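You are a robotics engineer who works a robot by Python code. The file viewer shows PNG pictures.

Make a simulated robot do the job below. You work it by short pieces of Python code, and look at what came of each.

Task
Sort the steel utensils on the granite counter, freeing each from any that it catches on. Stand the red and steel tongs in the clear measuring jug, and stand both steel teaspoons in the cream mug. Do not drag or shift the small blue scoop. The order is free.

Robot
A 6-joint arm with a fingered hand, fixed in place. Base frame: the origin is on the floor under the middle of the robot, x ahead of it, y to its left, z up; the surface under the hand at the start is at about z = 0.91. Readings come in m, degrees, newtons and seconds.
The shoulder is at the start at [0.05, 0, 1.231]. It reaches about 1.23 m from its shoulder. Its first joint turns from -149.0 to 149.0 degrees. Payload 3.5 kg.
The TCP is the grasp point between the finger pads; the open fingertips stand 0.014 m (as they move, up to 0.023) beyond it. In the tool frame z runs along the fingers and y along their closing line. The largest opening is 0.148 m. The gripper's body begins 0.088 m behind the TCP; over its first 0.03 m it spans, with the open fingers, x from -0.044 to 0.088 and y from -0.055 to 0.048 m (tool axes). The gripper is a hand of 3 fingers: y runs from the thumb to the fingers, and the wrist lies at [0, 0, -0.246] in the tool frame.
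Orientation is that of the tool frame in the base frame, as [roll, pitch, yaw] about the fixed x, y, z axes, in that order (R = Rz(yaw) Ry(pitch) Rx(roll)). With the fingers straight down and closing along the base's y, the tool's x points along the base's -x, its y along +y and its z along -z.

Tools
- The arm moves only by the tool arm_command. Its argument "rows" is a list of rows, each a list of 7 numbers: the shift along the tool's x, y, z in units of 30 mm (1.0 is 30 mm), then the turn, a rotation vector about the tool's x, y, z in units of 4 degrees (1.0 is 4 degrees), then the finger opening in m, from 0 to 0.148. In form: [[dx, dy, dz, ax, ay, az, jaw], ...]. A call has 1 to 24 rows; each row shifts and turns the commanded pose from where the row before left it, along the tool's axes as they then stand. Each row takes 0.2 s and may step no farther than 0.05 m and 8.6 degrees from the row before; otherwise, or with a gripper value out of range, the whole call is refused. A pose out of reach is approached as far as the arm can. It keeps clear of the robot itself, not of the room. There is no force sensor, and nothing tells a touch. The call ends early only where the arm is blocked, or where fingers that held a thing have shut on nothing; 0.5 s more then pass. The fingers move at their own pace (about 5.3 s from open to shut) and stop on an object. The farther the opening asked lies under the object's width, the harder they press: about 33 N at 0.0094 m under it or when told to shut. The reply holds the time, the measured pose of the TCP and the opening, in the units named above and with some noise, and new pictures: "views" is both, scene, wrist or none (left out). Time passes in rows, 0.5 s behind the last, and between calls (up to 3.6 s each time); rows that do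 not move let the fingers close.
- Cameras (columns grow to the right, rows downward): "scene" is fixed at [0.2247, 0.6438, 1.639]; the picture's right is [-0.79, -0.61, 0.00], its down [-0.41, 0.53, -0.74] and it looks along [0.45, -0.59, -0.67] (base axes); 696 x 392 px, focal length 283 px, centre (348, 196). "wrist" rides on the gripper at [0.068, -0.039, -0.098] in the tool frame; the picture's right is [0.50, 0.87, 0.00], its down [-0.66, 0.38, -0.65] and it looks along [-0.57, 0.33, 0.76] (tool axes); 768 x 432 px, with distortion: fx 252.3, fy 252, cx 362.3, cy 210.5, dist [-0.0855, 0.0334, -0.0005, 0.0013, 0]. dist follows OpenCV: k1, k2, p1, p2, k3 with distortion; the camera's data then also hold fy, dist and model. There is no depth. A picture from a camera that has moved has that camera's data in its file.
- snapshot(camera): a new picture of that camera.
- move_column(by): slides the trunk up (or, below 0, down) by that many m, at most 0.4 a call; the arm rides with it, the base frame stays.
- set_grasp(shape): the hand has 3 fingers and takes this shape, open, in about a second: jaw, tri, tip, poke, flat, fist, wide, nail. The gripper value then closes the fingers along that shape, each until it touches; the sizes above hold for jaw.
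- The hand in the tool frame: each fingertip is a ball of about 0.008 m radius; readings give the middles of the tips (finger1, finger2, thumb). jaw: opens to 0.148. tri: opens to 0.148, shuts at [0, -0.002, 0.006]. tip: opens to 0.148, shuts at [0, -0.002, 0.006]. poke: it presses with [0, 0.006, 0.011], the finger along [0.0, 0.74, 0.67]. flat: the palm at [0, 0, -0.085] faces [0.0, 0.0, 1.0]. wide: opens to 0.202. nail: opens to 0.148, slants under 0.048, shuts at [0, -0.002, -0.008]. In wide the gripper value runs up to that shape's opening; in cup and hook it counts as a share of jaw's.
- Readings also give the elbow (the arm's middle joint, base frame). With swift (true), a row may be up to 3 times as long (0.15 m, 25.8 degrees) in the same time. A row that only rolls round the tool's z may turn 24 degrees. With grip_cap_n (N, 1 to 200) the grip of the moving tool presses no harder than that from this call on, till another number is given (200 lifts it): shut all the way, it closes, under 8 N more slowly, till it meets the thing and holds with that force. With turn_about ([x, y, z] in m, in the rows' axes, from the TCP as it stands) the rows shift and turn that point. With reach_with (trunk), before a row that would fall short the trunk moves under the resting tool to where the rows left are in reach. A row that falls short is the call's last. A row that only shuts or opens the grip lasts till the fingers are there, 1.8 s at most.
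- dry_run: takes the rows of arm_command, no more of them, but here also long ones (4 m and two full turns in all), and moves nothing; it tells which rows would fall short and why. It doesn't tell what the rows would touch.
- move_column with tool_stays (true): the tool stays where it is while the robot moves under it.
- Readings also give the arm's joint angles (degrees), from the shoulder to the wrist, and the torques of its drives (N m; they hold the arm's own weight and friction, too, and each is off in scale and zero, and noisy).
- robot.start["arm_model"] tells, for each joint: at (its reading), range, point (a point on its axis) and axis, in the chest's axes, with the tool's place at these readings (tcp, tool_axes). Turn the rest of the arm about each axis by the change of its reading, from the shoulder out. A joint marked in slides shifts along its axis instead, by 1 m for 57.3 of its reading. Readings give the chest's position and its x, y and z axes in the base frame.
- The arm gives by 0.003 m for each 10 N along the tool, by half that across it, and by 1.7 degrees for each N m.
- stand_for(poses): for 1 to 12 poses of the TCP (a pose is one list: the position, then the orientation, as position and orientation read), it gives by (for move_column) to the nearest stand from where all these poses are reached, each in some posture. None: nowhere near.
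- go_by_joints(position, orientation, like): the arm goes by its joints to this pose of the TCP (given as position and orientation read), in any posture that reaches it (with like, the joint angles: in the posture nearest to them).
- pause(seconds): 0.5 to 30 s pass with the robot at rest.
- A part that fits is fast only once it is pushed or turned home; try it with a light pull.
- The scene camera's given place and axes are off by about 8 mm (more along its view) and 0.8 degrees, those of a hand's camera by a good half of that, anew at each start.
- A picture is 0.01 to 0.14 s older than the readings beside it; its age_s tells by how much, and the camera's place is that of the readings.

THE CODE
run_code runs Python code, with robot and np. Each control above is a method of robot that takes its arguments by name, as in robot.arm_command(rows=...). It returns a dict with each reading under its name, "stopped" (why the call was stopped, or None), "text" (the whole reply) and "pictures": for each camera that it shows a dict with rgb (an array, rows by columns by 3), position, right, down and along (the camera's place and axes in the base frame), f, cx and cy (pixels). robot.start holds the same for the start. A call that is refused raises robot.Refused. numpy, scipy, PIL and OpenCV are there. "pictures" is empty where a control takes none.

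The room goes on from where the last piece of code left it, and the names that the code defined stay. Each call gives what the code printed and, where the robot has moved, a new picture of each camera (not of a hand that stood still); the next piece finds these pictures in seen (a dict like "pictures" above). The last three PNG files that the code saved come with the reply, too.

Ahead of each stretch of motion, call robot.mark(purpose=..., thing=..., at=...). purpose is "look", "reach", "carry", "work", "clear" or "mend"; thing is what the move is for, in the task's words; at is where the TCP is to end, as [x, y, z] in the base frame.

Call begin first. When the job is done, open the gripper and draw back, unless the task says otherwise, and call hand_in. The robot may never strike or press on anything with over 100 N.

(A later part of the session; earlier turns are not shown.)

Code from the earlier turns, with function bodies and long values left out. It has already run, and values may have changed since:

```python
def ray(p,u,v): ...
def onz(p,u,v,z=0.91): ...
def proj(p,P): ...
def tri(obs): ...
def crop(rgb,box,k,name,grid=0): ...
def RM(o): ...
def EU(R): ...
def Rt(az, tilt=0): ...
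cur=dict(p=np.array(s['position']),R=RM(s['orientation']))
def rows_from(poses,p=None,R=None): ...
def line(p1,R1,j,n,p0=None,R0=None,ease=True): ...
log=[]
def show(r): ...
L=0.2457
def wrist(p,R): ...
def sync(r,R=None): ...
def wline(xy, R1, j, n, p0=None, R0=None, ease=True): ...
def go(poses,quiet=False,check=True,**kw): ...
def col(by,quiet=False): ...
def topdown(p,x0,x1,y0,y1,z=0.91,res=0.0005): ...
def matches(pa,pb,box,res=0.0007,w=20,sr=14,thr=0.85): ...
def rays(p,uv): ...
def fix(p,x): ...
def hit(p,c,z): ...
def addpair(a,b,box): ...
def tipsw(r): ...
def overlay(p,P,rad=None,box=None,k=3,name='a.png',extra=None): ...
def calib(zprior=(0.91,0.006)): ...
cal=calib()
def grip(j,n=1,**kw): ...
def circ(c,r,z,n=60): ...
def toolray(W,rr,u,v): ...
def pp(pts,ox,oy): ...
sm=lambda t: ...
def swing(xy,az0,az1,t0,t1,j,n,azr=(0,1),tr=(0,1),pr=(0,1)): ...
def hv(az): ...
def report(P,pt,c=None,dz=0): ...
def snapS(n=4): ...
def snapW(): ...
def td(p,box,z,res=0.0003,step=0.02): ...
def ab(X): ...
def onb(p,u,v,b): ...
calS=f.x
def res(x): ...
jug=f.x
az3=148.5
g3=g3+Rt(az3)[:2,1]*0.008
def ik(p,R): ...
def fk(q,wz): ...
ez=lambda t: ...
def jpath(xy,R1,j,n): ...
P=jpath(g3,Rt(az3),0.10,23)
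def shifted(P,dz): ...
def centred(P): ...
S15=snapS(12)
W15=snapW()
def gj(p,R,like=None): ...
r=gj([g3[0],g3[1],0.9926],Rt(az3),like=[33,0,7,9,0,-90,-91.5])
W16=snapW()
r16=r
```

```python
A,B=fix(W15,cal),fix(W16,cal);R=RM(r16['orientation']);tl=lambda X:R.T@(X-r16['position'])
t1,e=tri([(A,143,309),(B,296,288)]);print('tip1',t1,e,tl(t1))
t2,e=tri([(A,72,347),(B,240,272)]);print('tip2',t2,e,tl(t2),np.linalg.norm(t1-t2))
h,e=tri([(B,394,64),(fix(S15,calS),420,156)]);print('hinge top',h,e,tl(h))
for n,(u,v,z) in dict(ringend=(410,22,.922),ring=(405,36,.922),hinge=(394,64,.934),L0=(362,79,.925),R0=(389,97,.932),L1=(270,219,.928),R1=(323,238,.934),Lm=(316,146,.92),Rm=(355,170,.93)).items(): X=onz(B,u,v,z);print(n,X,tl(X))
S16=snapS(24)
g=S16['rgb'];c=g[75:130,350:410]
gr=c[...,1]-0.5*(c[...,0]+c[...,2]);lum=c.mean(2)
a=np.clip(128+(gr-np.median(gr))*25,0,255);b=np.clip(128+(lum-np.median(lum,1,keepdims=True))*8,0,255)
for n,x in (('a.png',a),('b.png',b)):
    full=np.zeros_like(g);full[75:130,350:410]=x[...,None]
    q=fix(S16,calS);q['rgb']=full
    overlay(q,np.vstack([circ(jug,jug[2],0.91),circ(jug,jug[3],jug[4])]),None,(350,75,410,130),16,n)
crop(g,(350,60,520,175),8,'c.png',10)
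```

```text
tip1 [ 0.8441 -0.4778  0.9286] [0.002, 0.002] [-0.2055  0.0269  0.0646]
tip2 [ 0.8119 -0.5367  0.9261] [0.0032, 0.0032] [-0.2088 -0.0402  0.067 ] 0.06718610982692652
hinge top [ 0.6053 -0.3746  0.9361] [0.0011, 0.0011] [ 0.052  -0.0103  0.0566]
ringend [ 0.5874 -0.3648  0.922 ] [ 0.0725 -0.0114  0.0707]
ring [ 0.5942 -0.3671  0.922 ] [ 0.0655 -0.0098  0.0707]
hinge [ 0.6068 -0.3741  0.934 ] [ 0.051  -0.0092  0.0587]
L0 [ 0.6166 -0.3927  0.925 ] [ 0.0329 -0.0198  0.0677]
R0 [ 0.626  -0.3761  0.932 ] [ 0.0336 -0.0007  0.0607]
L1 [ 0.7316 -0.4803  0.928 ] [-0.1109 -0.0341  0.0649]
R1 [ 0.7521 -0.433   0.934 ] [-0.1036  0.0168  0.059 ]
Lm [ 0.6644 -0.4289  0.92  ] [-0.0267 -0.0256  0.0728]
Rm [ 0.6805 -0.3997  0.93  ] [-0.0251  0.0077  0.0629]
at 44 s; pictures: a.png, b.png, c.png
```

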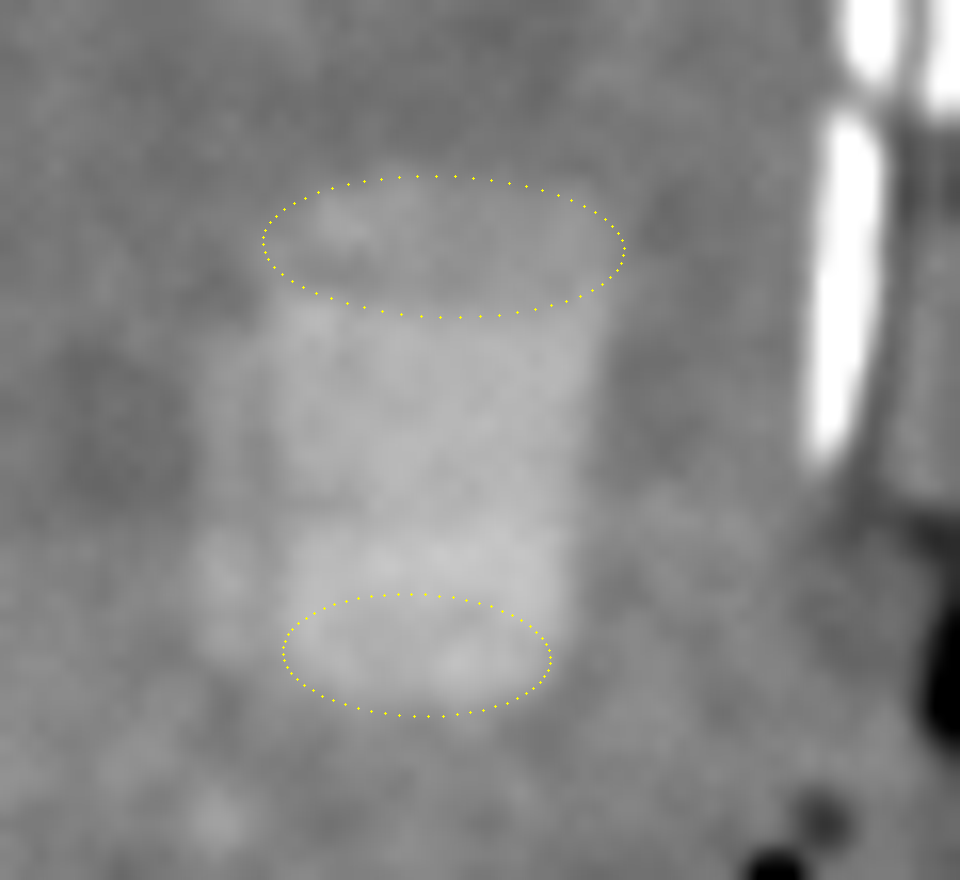

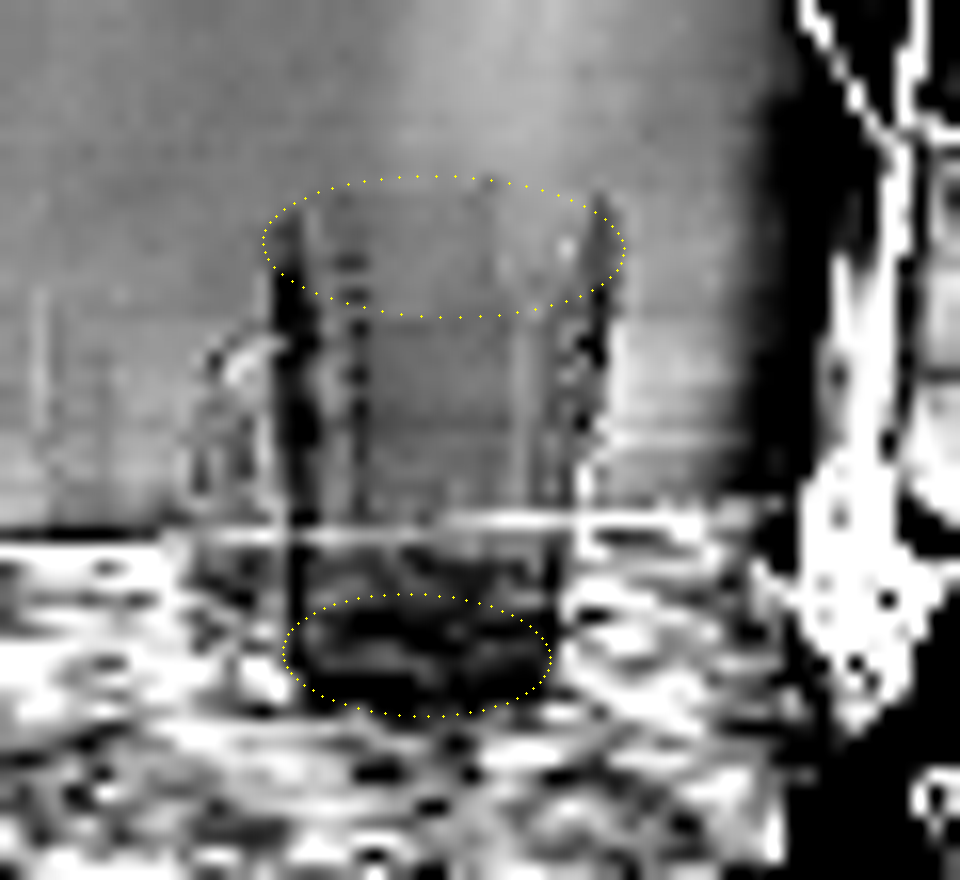

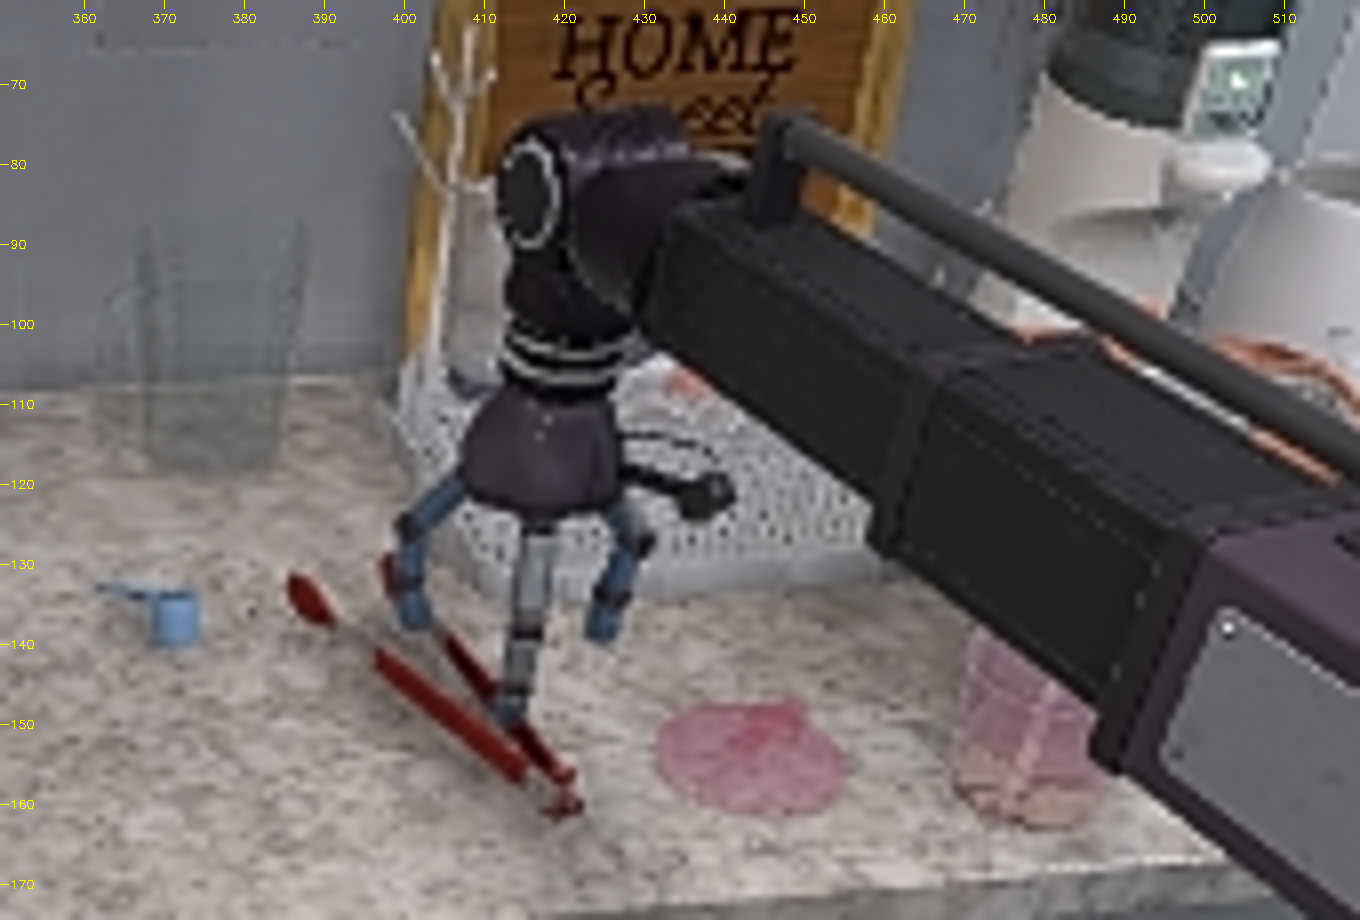

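```python
robot.mark(purpose='reach',thing='red and steel tongs',at=[g3[0],g3[1],0.927])
r=col(0.927-cur['p'][2])
W17=snapW()
r=grip(0,2,grip_cap_n=20)
W18=snapW();r18=r
crop(W17['rgb'],(140,40,620,380),3,'a.png',20)
crop(W18['rgb'],(140,40,620,380),3,'b.png',20)
```

```text
t 45.8
stopped None
position [0.654, -0.3928, 0.9266]
orientation [-180.0, 0.0, 148.4]
finger_gap 0.0995
fingertips [[0.0507, 0.029, 0.006], [-0.0497, 0.0297, 0.0054], [-0.0002, -0.0589, 0.0053]]
joint angles [33.1, 0.0, 7.0, 9.1, 0.0, -90.0, -91.5]
joint torques [0.12, 0.04, -0.12, -0.04, 0.05, -0.02, -0.02]
chest position [0.0009, 0.001, 1.1713]
cmd [ 0.6552 -0.3932  0.927 ]
t 50.6
stopped None
position [0.654, -0.393, 0.9266]
orientation [179.9, 0.0, 148.3]
finger_gap 0.0233
fingertips [[0.0063, 0.0002, 0.0036], [-0.004, -0.0016, 0.0045], [-0.0001, -0.0249, 0.0042]]
joint angles [33.1, 0.0, 7.0, 9.1, 0.1, -90.0, -91.4]
joint torques [-0.24, 0.04, -0.24, -0.05, 0.01, -0.01, -0.02]
chest position [0.001, 0.0009, 1.1713]
cmd [ 0.6552 -0.3932  0.927 ] [180.    0.  148.5]
at 51 s; pictures: scene, wrist, a.png, b.png
```

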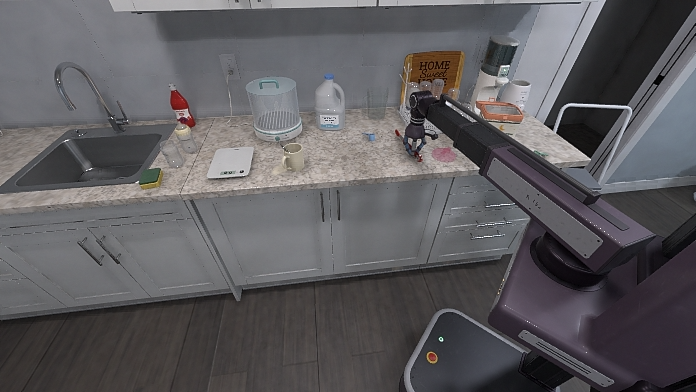

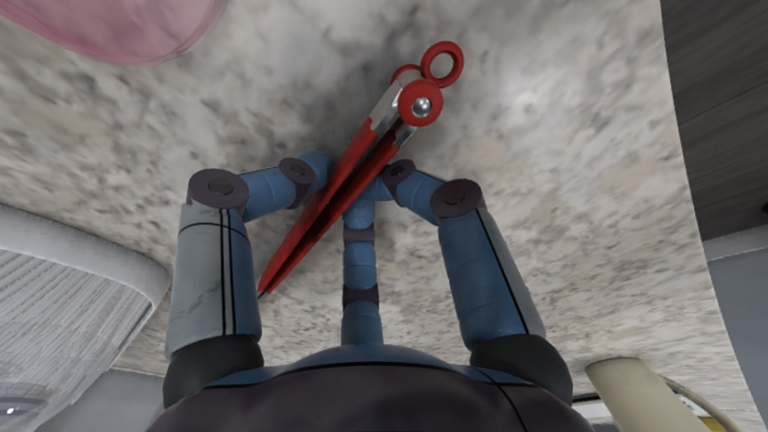

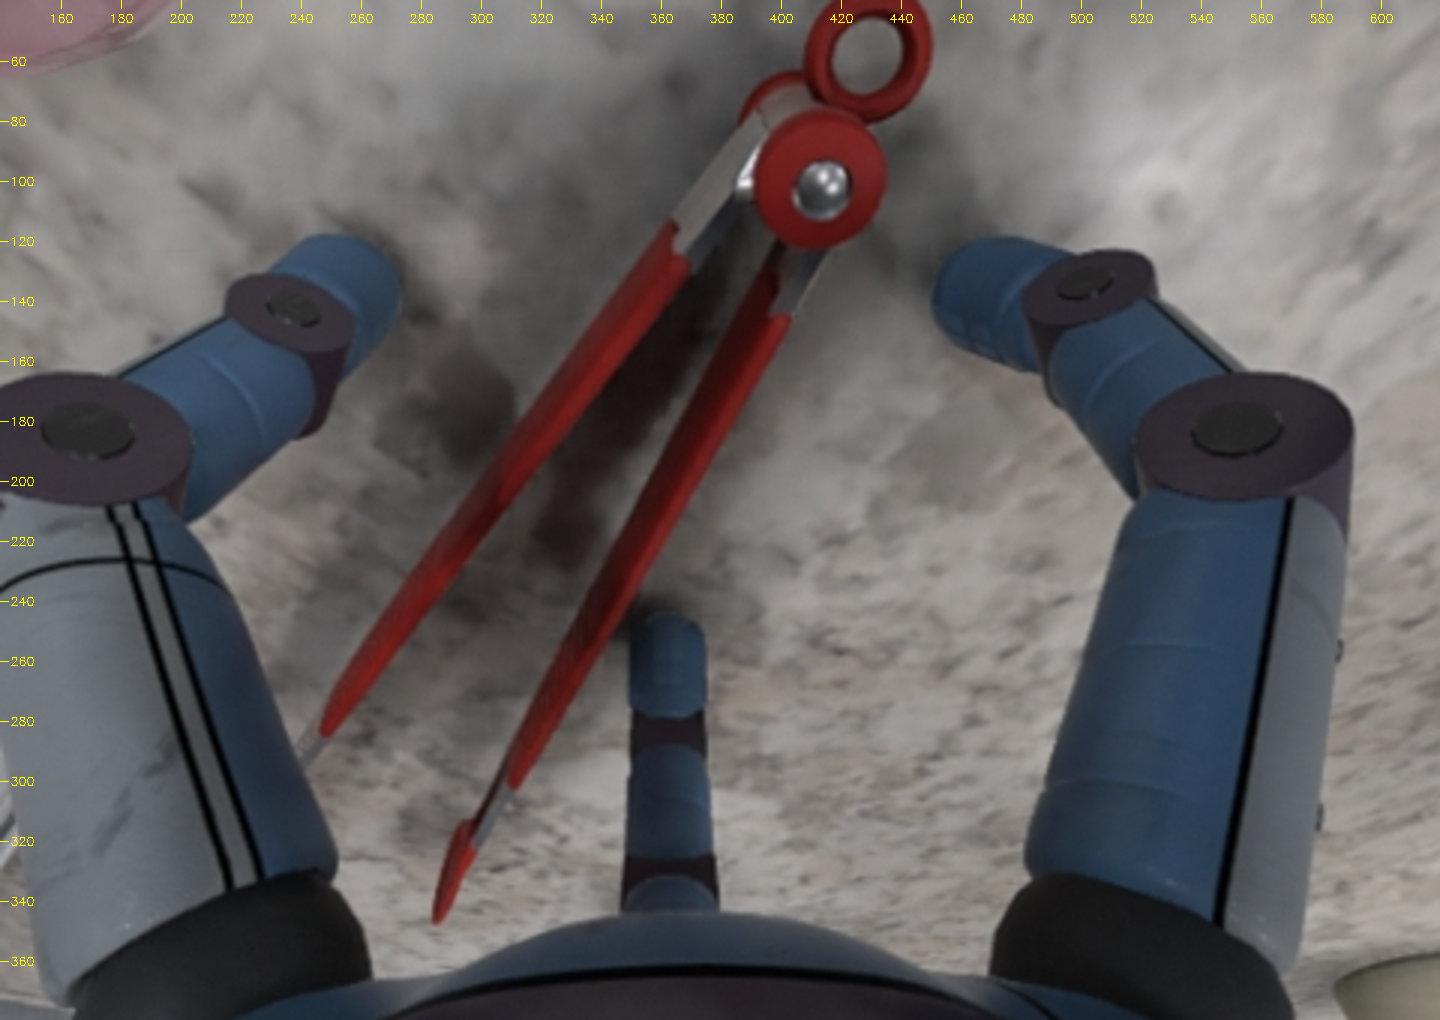

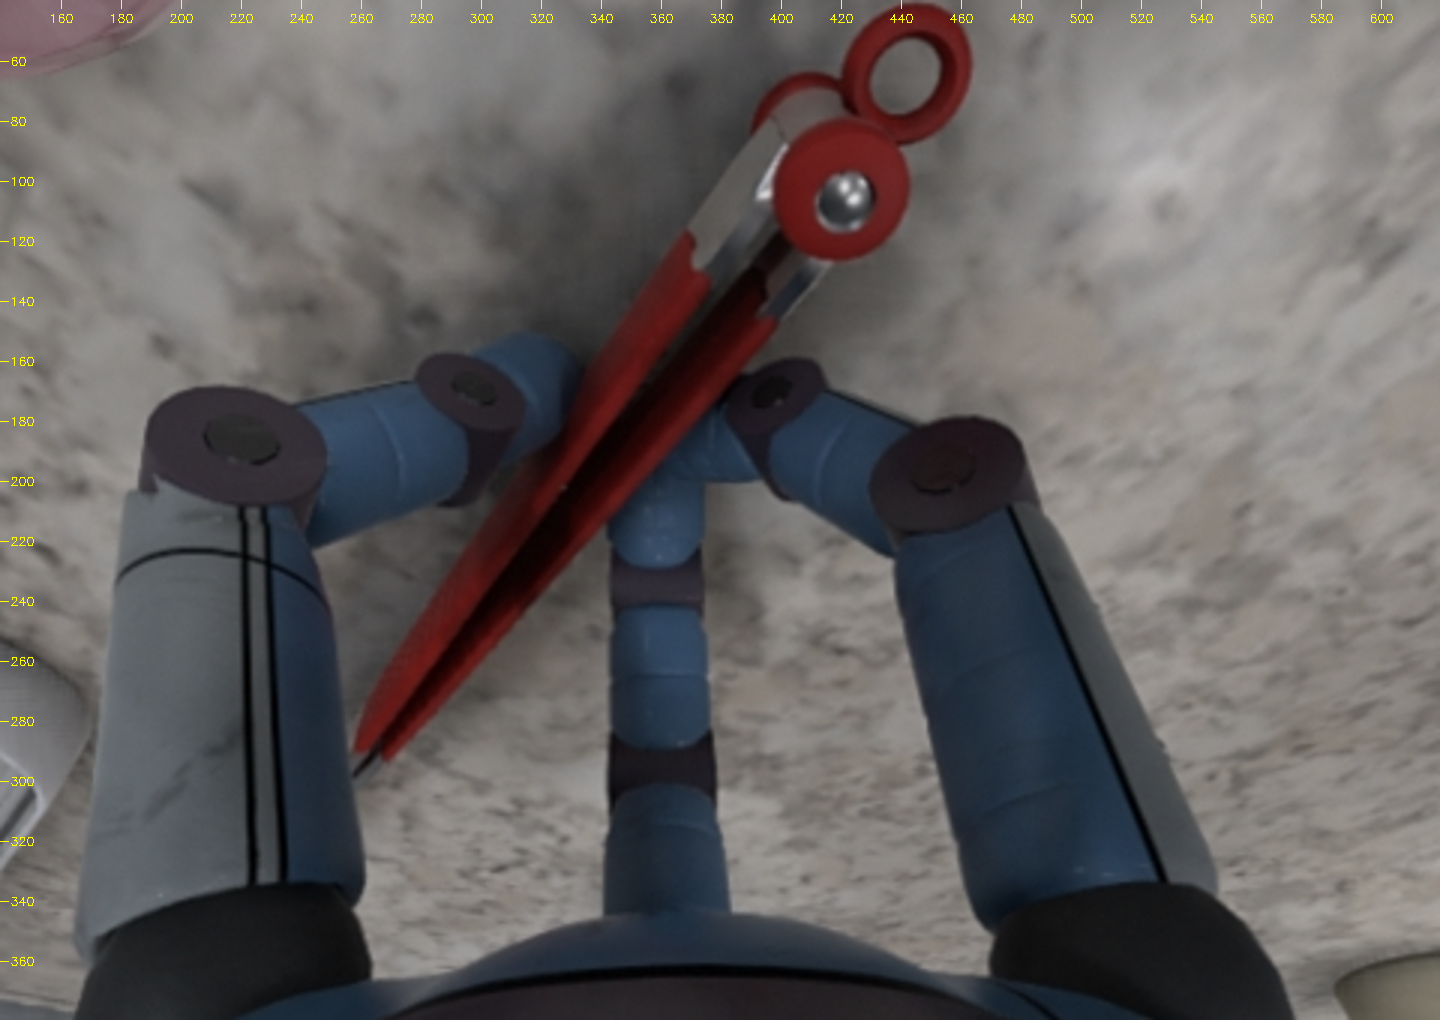

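```python
r=grip(0,1,grip_cap_n=32)
robot.mark(purpose='carry',thing='red and steel tongs',at=[0.995,-0.635,1.13])
r=col(0.05)
S19=snapS();W19=snapW();r19=r
crop(W19['rgb'],(140,20,620,380),3,'a.png',20)
crop(S19['rgb'],(350,80,470,175),10,'b.png',10)
```

```text
t 51.2
stopped None
position [0.6541, -0.3929, 0.9266]
orientation [179.9, 0.0, 148.3]
finger_gap 0.0224
fingertips [[0.005, -0.0009, 0.0025], [-0.004, -0.0016, 0.0045], [-0.0001, -0.0249, 0.0042]]
joint angles [33.1, 0.0, 7.0, 9.1, 0.1, -90.0, -91.4]
joint torques [-0.21, 0.04, 0.06, 0.14, 0.02, 0.02, -0.03]
chest position [0.001, 0.0009, 1.1713]
cmd [ 0.6552 -0.3932  0.927 ] [180.    0.  148.5]
t 52.3
stopped None
position [0.6542, -0.3936, 0.9783]
orientation [-180.0, -0.3, 148.4]
finger_gap 0.0225
fingertips [[0.005, -0.0009, 0.0025], [-0.004, -0.0016, 0.0045], [0.0001, -0.024, 0.0035]]
joint angles [33.1, 0.0, 7.0, 9.1, 0.1, -90.2, -91.5]
joint torques [0.48, 0.05, 0.22, 0.21, 0.01, 0.06, -0.02]
chest position [-0.001, -0.0001, 1.2237]
cmd [ 0.6552 -0.3932  0.977 ]
at 52 s; pictures: scene, wrist, a.png, b.png
```

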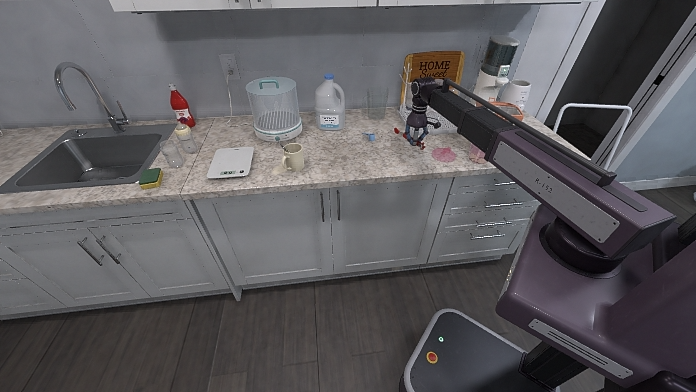

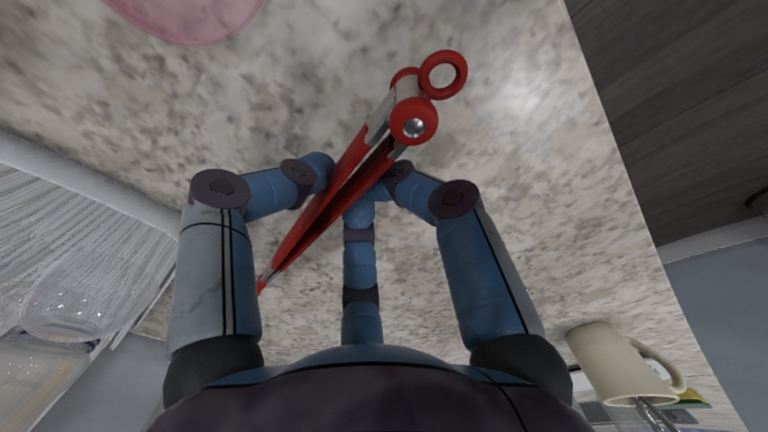

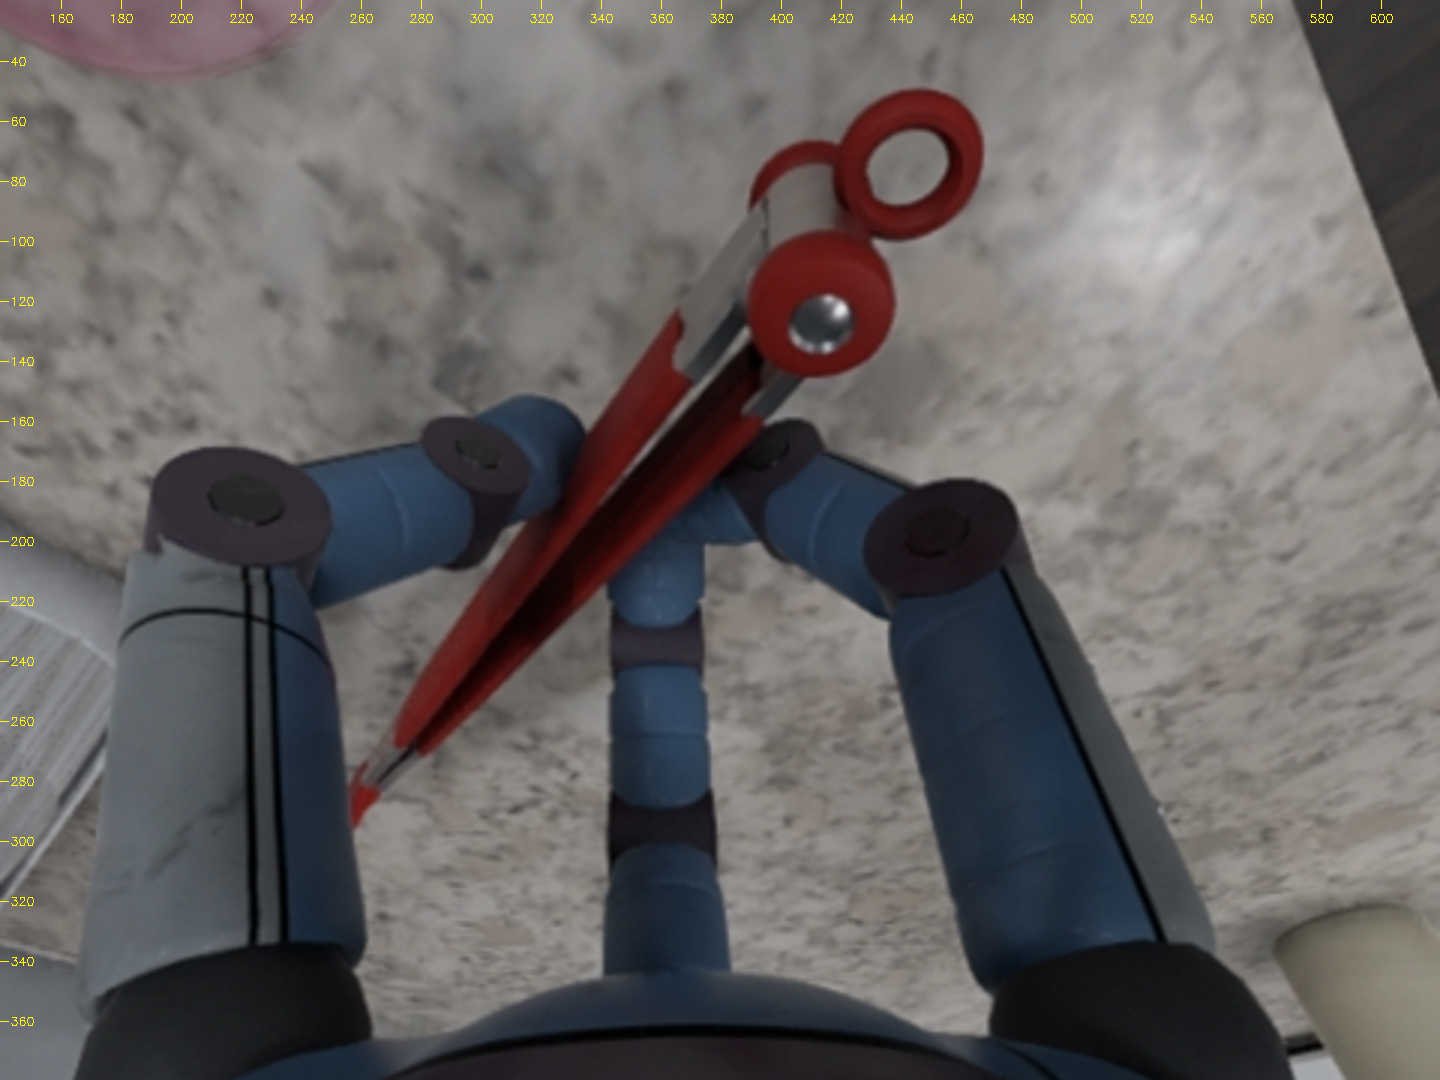

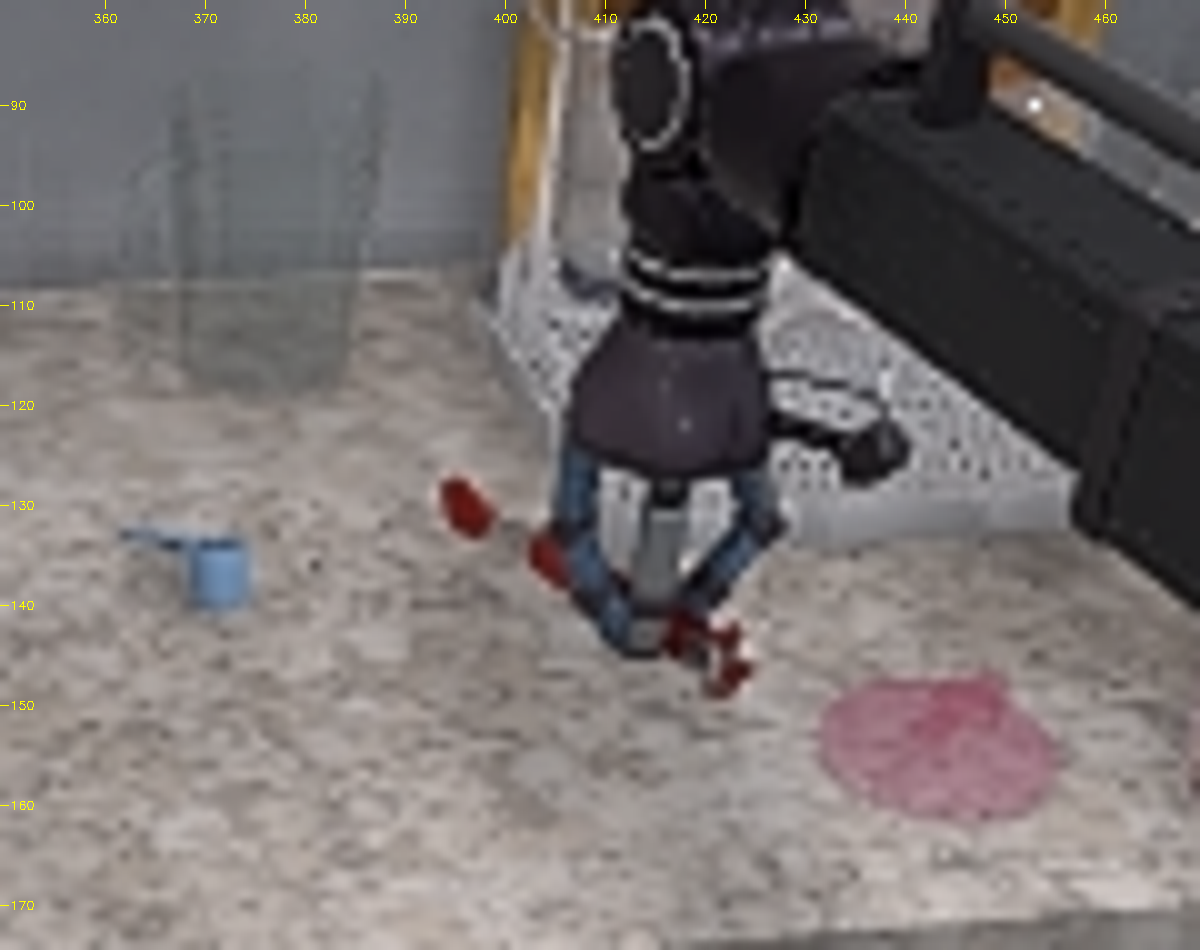

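```python
def tongs(W,S,rr,obs):
    R=RM(rr['orientation']);out=[]
    for n,a,b in obs:
        X,e=tri([(fix(W,cal),*a),(fix(S,calS),*b)]);t=R.T@(X-rr['position']);print(n,X,e,'tool',t);out.append(t)
    return out
tb,hg=tongs(W19,S19,r19,[('tipbase',(263,279),(398.5,131.7)),('hinge',(413,127),(422.5,142.5))])
tongs(W16,S15,r16,[('tipbase0',(306,259),(391,137))])
Wc=snapW();crop(Wc['rgb'],(140,20,620,380),3,'a.png',20)
```

```text
tipbase [ 0.7789 -0.4912  0.9444] [0.0005, 0.0005] tool [-0.1575 -0.0178  0.0331]
hinge [ 0.6077 -0.3773  1.0026] [0.0018, 0.0018] tool [ 0.0483 -0.0105 -0.024 ]
tipbase0 [ 0.7996 -0.4596  0.9218] [0.0003, 0.0003] tool [-0.158   0.019   0.0713]
at 52 s; pictures: a.png
```

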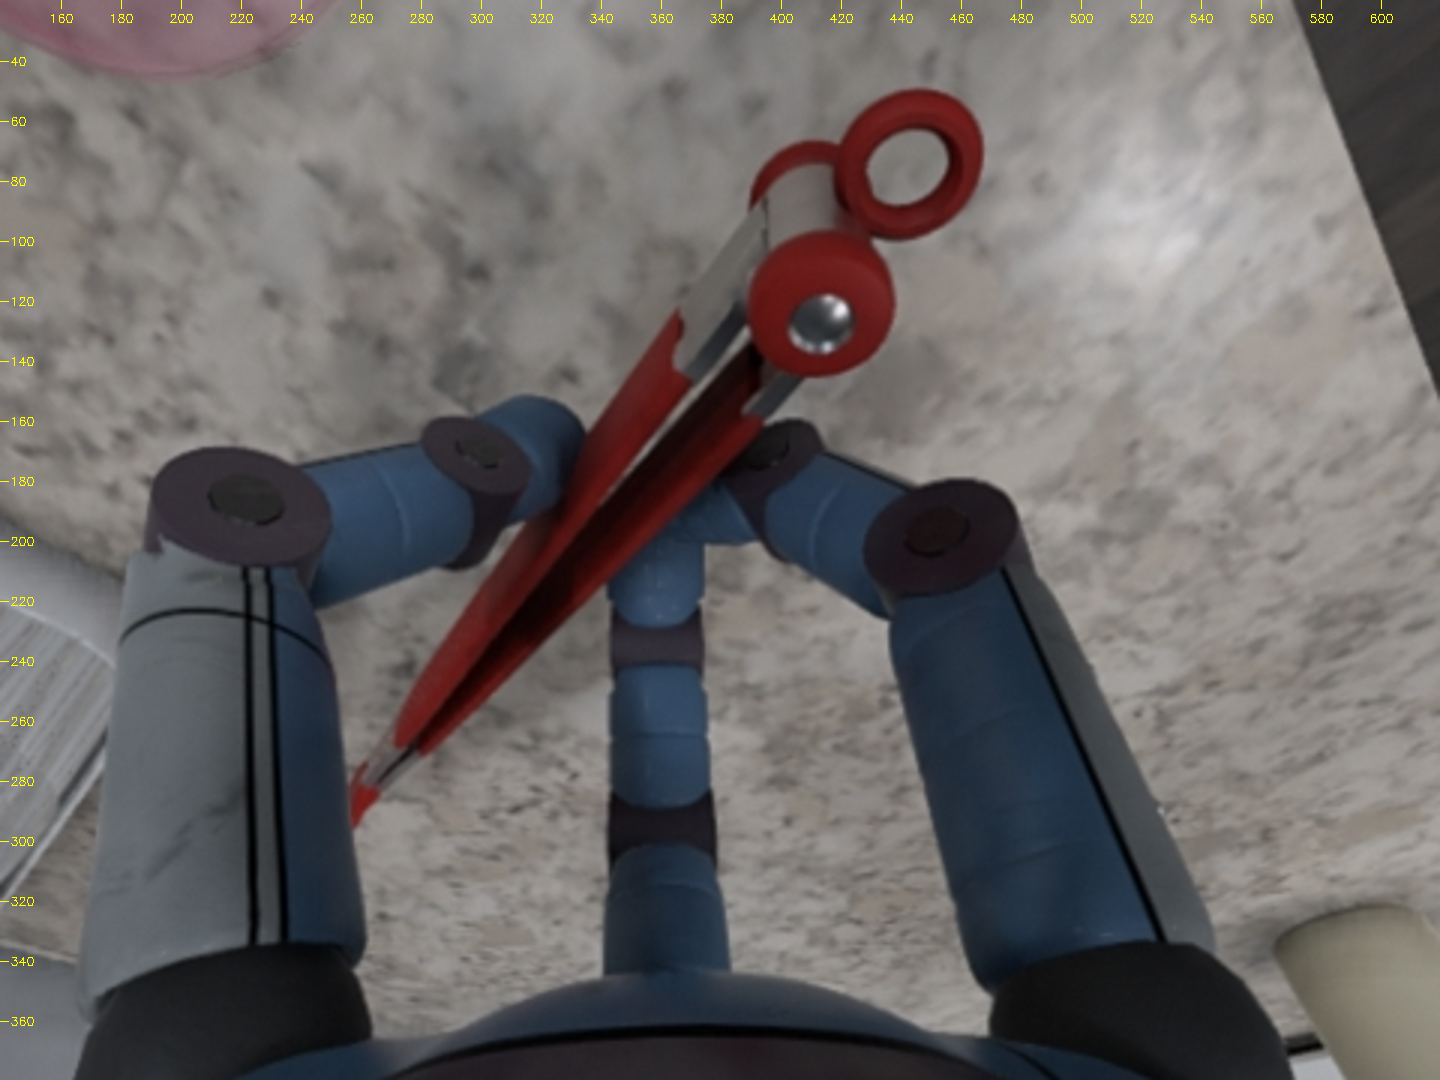

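```python
r=col(0.118)
S20=snapS();W20=snapW();r20=r
crop(W20['rgb'],(140,20,620,380),3,'a.png',20)
crop(S20['rgb'],(350,50,490,165),9,'b.png',10)
```

```text
t 54.0
stopped None
position [0.6546, -0.3927, 1.0952]
orientation [-180.0, -0.2, 148.4]
finger_gap 0.0225
fingertips [[0.005, -0.0009, 0.0025], [-0.004, -0.0016, 0.0045], [0.0001, -0.024, 0.0035]]
joint angles [33.1, 0.0, 7.0, 9.2, 0.1, -90.1, -91.5]
joint torques [0.0, 0.04, 0.14, -0.13, -0.05, 0.09, -0.01]
chest position [-0.0004, 0.0001, 1.3403]
cmd [ 0.6552 -0.3932  1.095 ]
at 54 s; pictures: scene, wrist, a.png, b.png
```

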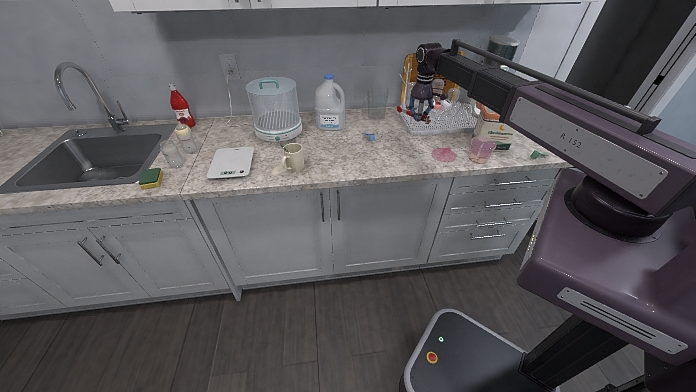

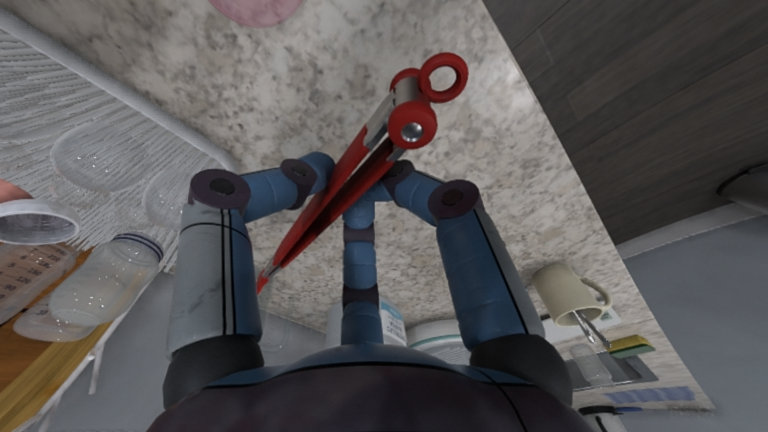

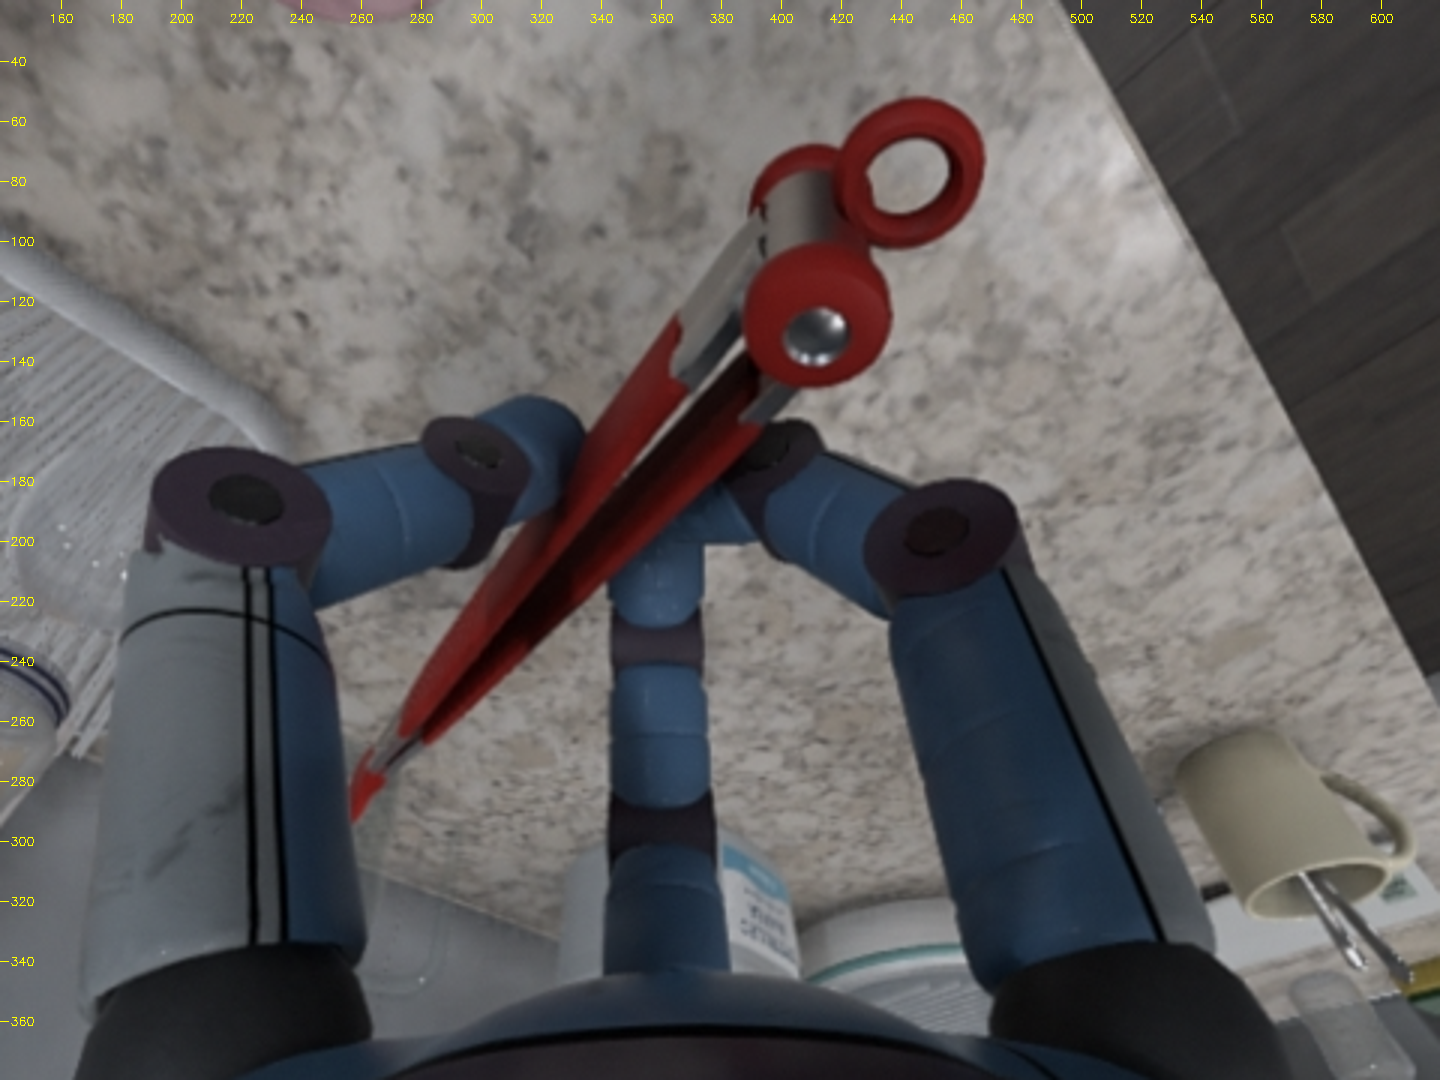

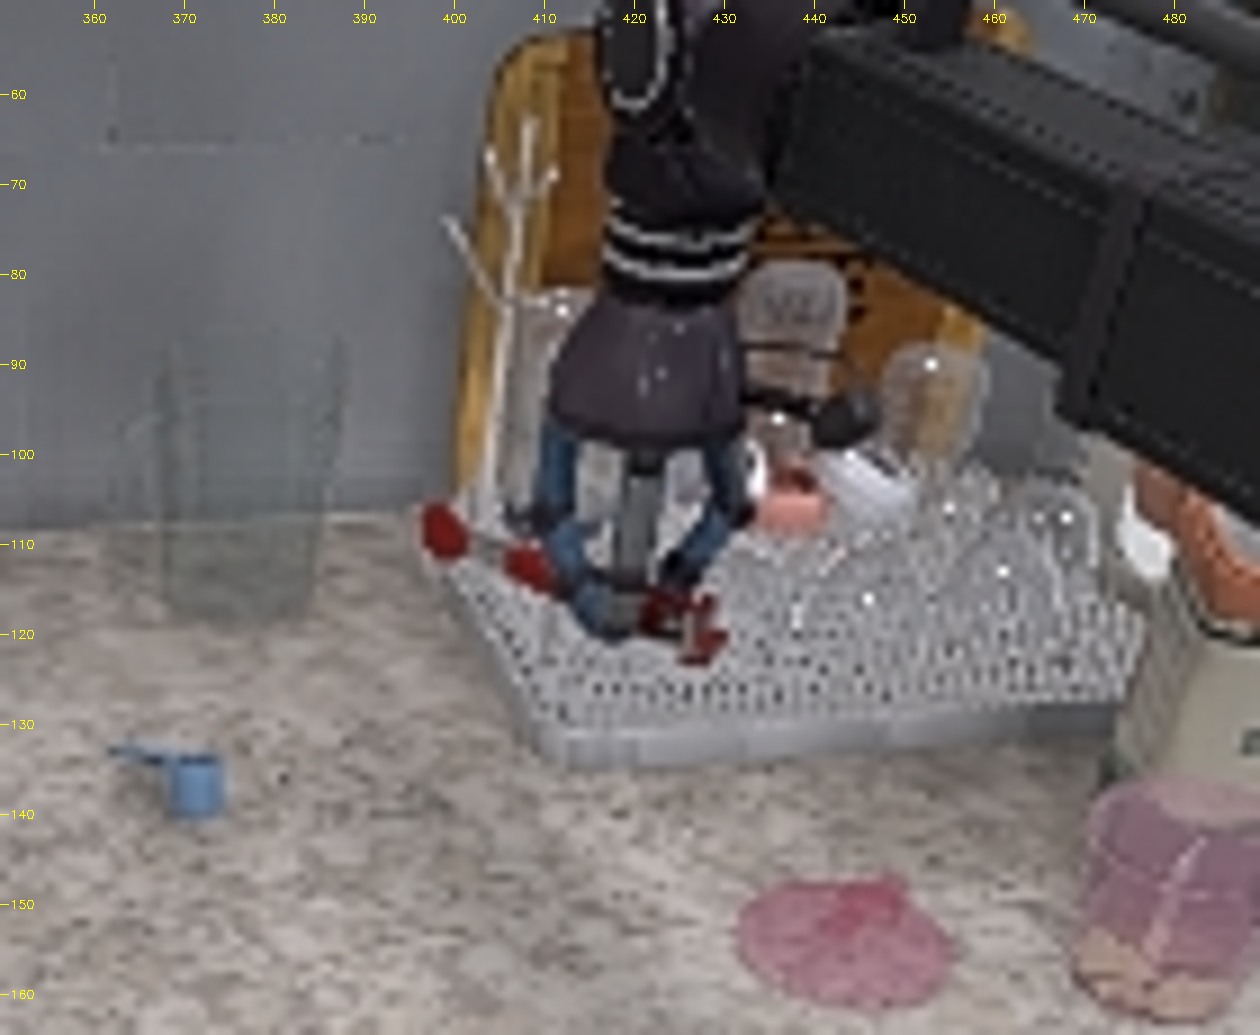

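```python
tb,hg=tongs(W20,S20,r20,[('tipbase',(265,274),(401.5,109.5)),('hinge',(411,131),(428,116))])
pv=np.array([0,-0.0125,0.001]);tip=pv+(tb-pv)/np.linalg.norm(tb-pv)*0.209;print('tip',tip,np.degrees(np.arctan2(tip[2],-tip[0])))
for n,a,b in [('branch',(91,392),(399,73.5))]:
    X,e=tri([(fix(W20,cal),*a),(fix(S20,calS),*b)]);print(n,ab(X),e)
print('bottle top',ab(tri([(fix(W20,cal),72,312),(fix(S20,calS),413,86)])[0]))
print('dome',ab(tri([(fix(W20,cal),180,200),(fix(W19,cal),75,300)])[0]))
xy=lambda a,b:a*hv(45)+b*hv(-45)
def swing(xy,az0,az1,t0,t1,j,n,azr=(0,1),tr=(0,1),pr=(0,1),p0=None,R0=None):
    p0=cur['p'] if p0 is None else p0;R0=cur['R'] if R0 is None else R0
    wz=wrist(p0,R0)[2];out=[]
    for i in range(1,n+1):
        t=i/n; k=lambda r:ez((t-r[0])/(r[1]-r[0]))
        Q=Rt(az0+(az1-az0)*k(azr),t0+(t1-t0)*k(tr)); q=p0[:2]+(np.array(xy[:2])-p0[:2])*k(pr)
        out.append((np.r_[q,wz+L*Q[2,2]],Q,j))
    return out
PA=swing(xy(0.25,0.80),az3,2,0,8,0,24,tr=(0.6,1),pr=(0.1,1))
PB=swing(xy(0.245,1.06),2,-42,8,76,0,18,azr=(0,0.85),p0=PA[-1][0],R0=PA[-1][1])
for q,Q,j in (PA+PB)[1::2]: print(ik(q,Q).round(2),'tip',ab(q+Q@tip),'wrist',ab(wrist(q,Q)))
print(np.linalg.norm(np.array(rows_from(PA+PB))[:,3:6],axis=1).max()*4,np.linalg.norm(np.array(rows_from(PA+PB))[:,:3],axis=1).max()*.03)
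print(robot.dry_run(rows=rows_from(PA))['text']);print(robot.dry_run(rows=rows_from((PA+PB)[1::2]))['text'])
```

```text
tipbase [ 0.7785 -0.4921  1.0579] [0.0, 0.0] tool [-0.1577 -0.0197  0.0368]
hinge [ 0.6078 -0.3789  1.1225] [0.0024, 0.0024] tool [ 0.0472 -0.0127 -0.0271]
tip [-0.2036 -0.0218  0.0472] 13.043555499065102
branch [0.1377 1.1991 1.1159] [0.0011, 0.0011]
bottle top [0.0636 1.1684 1.0519]
dome [0.0974 0.9343 0.9956]
[ 33.01   0.72   0.   -90.   -85.36] tip [0.1897 0.946  1.0478] wrist [0.1853 0.7413 1.3407]
[ 32.87   0.72   0.   -90.   -75.77] tip [0.1583 0.9461 1.0478] wrist [0.1876 0.7434 1.3407]
[ 32.58   0.73   0.   -90.   -63.39] tip [0.121  0.9396 1.0478] wrist [0.1922 0.7476 1.3407]
[ 32.22   0.74   0.   -90.   -48.94] tip [0.0824 0.922  1.0478] wrist [0.1982 0.753  1.3407]
[ 31.8    0.74   0.   -90.   -33.11] tip [0.0488 0.8915 1.0478] wrist [0.2052 0.7594 1.3407]
[ 31.35   0.75   0.   -90.   -16.6 ] tip [0.026  0.8501 1.0478] wrist [0.2129 0.7663 1.3407]
[ 30.9    0.76   0.   -90.    -0.08] tip [0.018  0.8022 1.0478] wrist [0.2208 0.7735 1.3407]
[ 30.73   0.77   0.82 -89.77  15.49] tip [0.0262 0.7544 1.0448] wrist [0.2249 0.7805 1.3407]
[ 30.81   0.77   2.35 -88.67  29.46] tip [0.0475 0.7129 1.0386] wrist [0.2246 0.784  1.3407]
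[ 30.88   0.77   3.66 -86.77  41.42] tip [0.0755 0.6818 1.0316] wrist [0.2235 0.7831 1.3407]
[ 30.81   0.77   4.31 -84.69  50.84] tip [0.1027 0.6618 1.0257] wrist [0.2235 0.7796 1.3407]
[ 30.65   0.77   4.34 -83.27  57.09] tip [0.1222 0.651  1.0223] wrist [0.225  0.7767 1.3407]
[ 31.48   0.76   6.17 -79.5   59.3 ] tip [0.135  0.664  1.0115] wrist [0.214  0.7785 1.3407]
[ 32.51   0.76   8.41 -73.05  63.11] tip [0.1568 0.6885 0.9977] wrist [0.2001 0.7791 1.3407]
[ 33.23   0.76   9.79 -64.29  68.32] tip [0.1848 0.7268 0.987 ] wrist [0.19   0.7775 1.3407]
[ 33.31   0.76   8.89 -53.92  75.12] tip [0.214  0.7792 0.9843] wrist [0.1885 0.7755 1.3407]
[ 32.71   0.76   4.24 -43.16  84.2 ] tip [0.2389 0.8427 0.992 ] wrist [0.1968 0.7766 1.3407]
[ 31.74   0.77  -5.33 -33.56  96.38] tip [0.2557 0.9105 1.0095] wrist [0.2117 0.7837 1.3407]
[ 30.88   0.78 -19.08 -26.42 111.12] tip [0.2639 0.9739 1.0328] wrist [0.2268 0.7963 1.3407]
[ 30.7    0.8  -30.86 -21.29 122.67] tip [0.2661 1.0243 1.0559] wrist [0.2331 0.811  1.3407]
[ 30.93   0.81 -37.61 -17.78 128.97] tip [0.2666 1.0554 1.0723] wrist [0.2325 0.8219 1.3407]
8.07424406828705 0.02461082710618028
every row is in reach
fingertips at the last pose, as now bent (base frame): [[0.748, -0.389, 1.096], [0.739, -0.388, 1.092], [0.742, -0.365, 1.093]]
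every row is in reach
fingertips at the last pose, as now bent (base frame): [[0.925, -0.579, 1.285], [0.926, -0.578, 1.276], [0.942, -0.561, 1.28]]
at 54 s; pictures: scene, wrist
```

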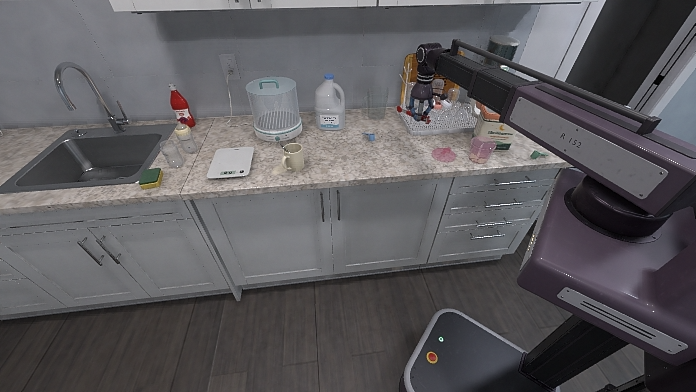

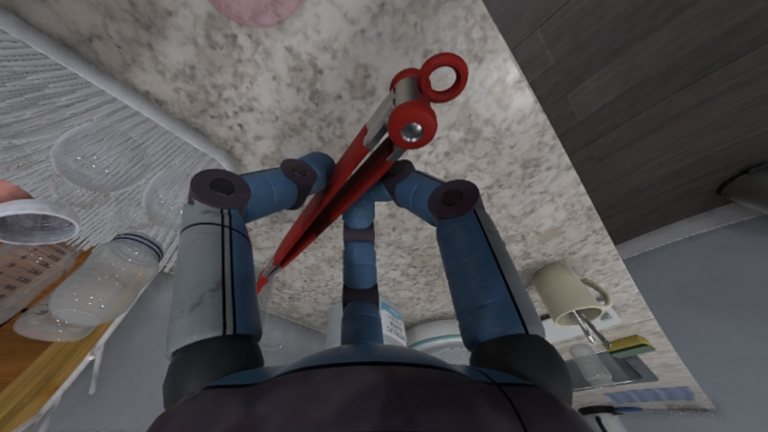

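```python
r=go(PA,quiet=True,views='wrist');Wm=r['pictures']['wrist']
assert r['stopped'] is None and 'out of reach' not in r['text'] and r['finger_gap']>0.015
r=go(PB,check=False)
S21=snapS(8);W21=snapW();r21=r
overlay(fix(W21,cal),np.vstack([circ(jug,jug[2],0.91),circ(jug,0.056,jug[4])]),None,(140,20,620,380),3,'a.png')
crop(S21['rgb'],(330,0,470,130),8,'b.png',10)
```

```text
t 63.5
stopped None
position [0.9223, -0.5759, 1.2795]
orientation [-179.6, -76.0, -42.4]
finger_gap 0.0225
fingertips [[0.0058, 0.0002, 0.0021], [-0.004, -0.0016, 0.0045], [0.0001, -0.024, 0.0035]]
joint angles [30.9, 0.0, 9.7, 11.5, -37.5, -17.8, 129.0]
joint torques [0.2, 0.05, -0.32, -0.36, -0.25, 1.0, 0.07]
chest position [0.0002, 0.0002, 1.3396]
cmd [ 0.9228 -0.5763  1.2813] [180. -76. -42.]
at 63 s; pictures: scene, wrist, a.png, b.png
```

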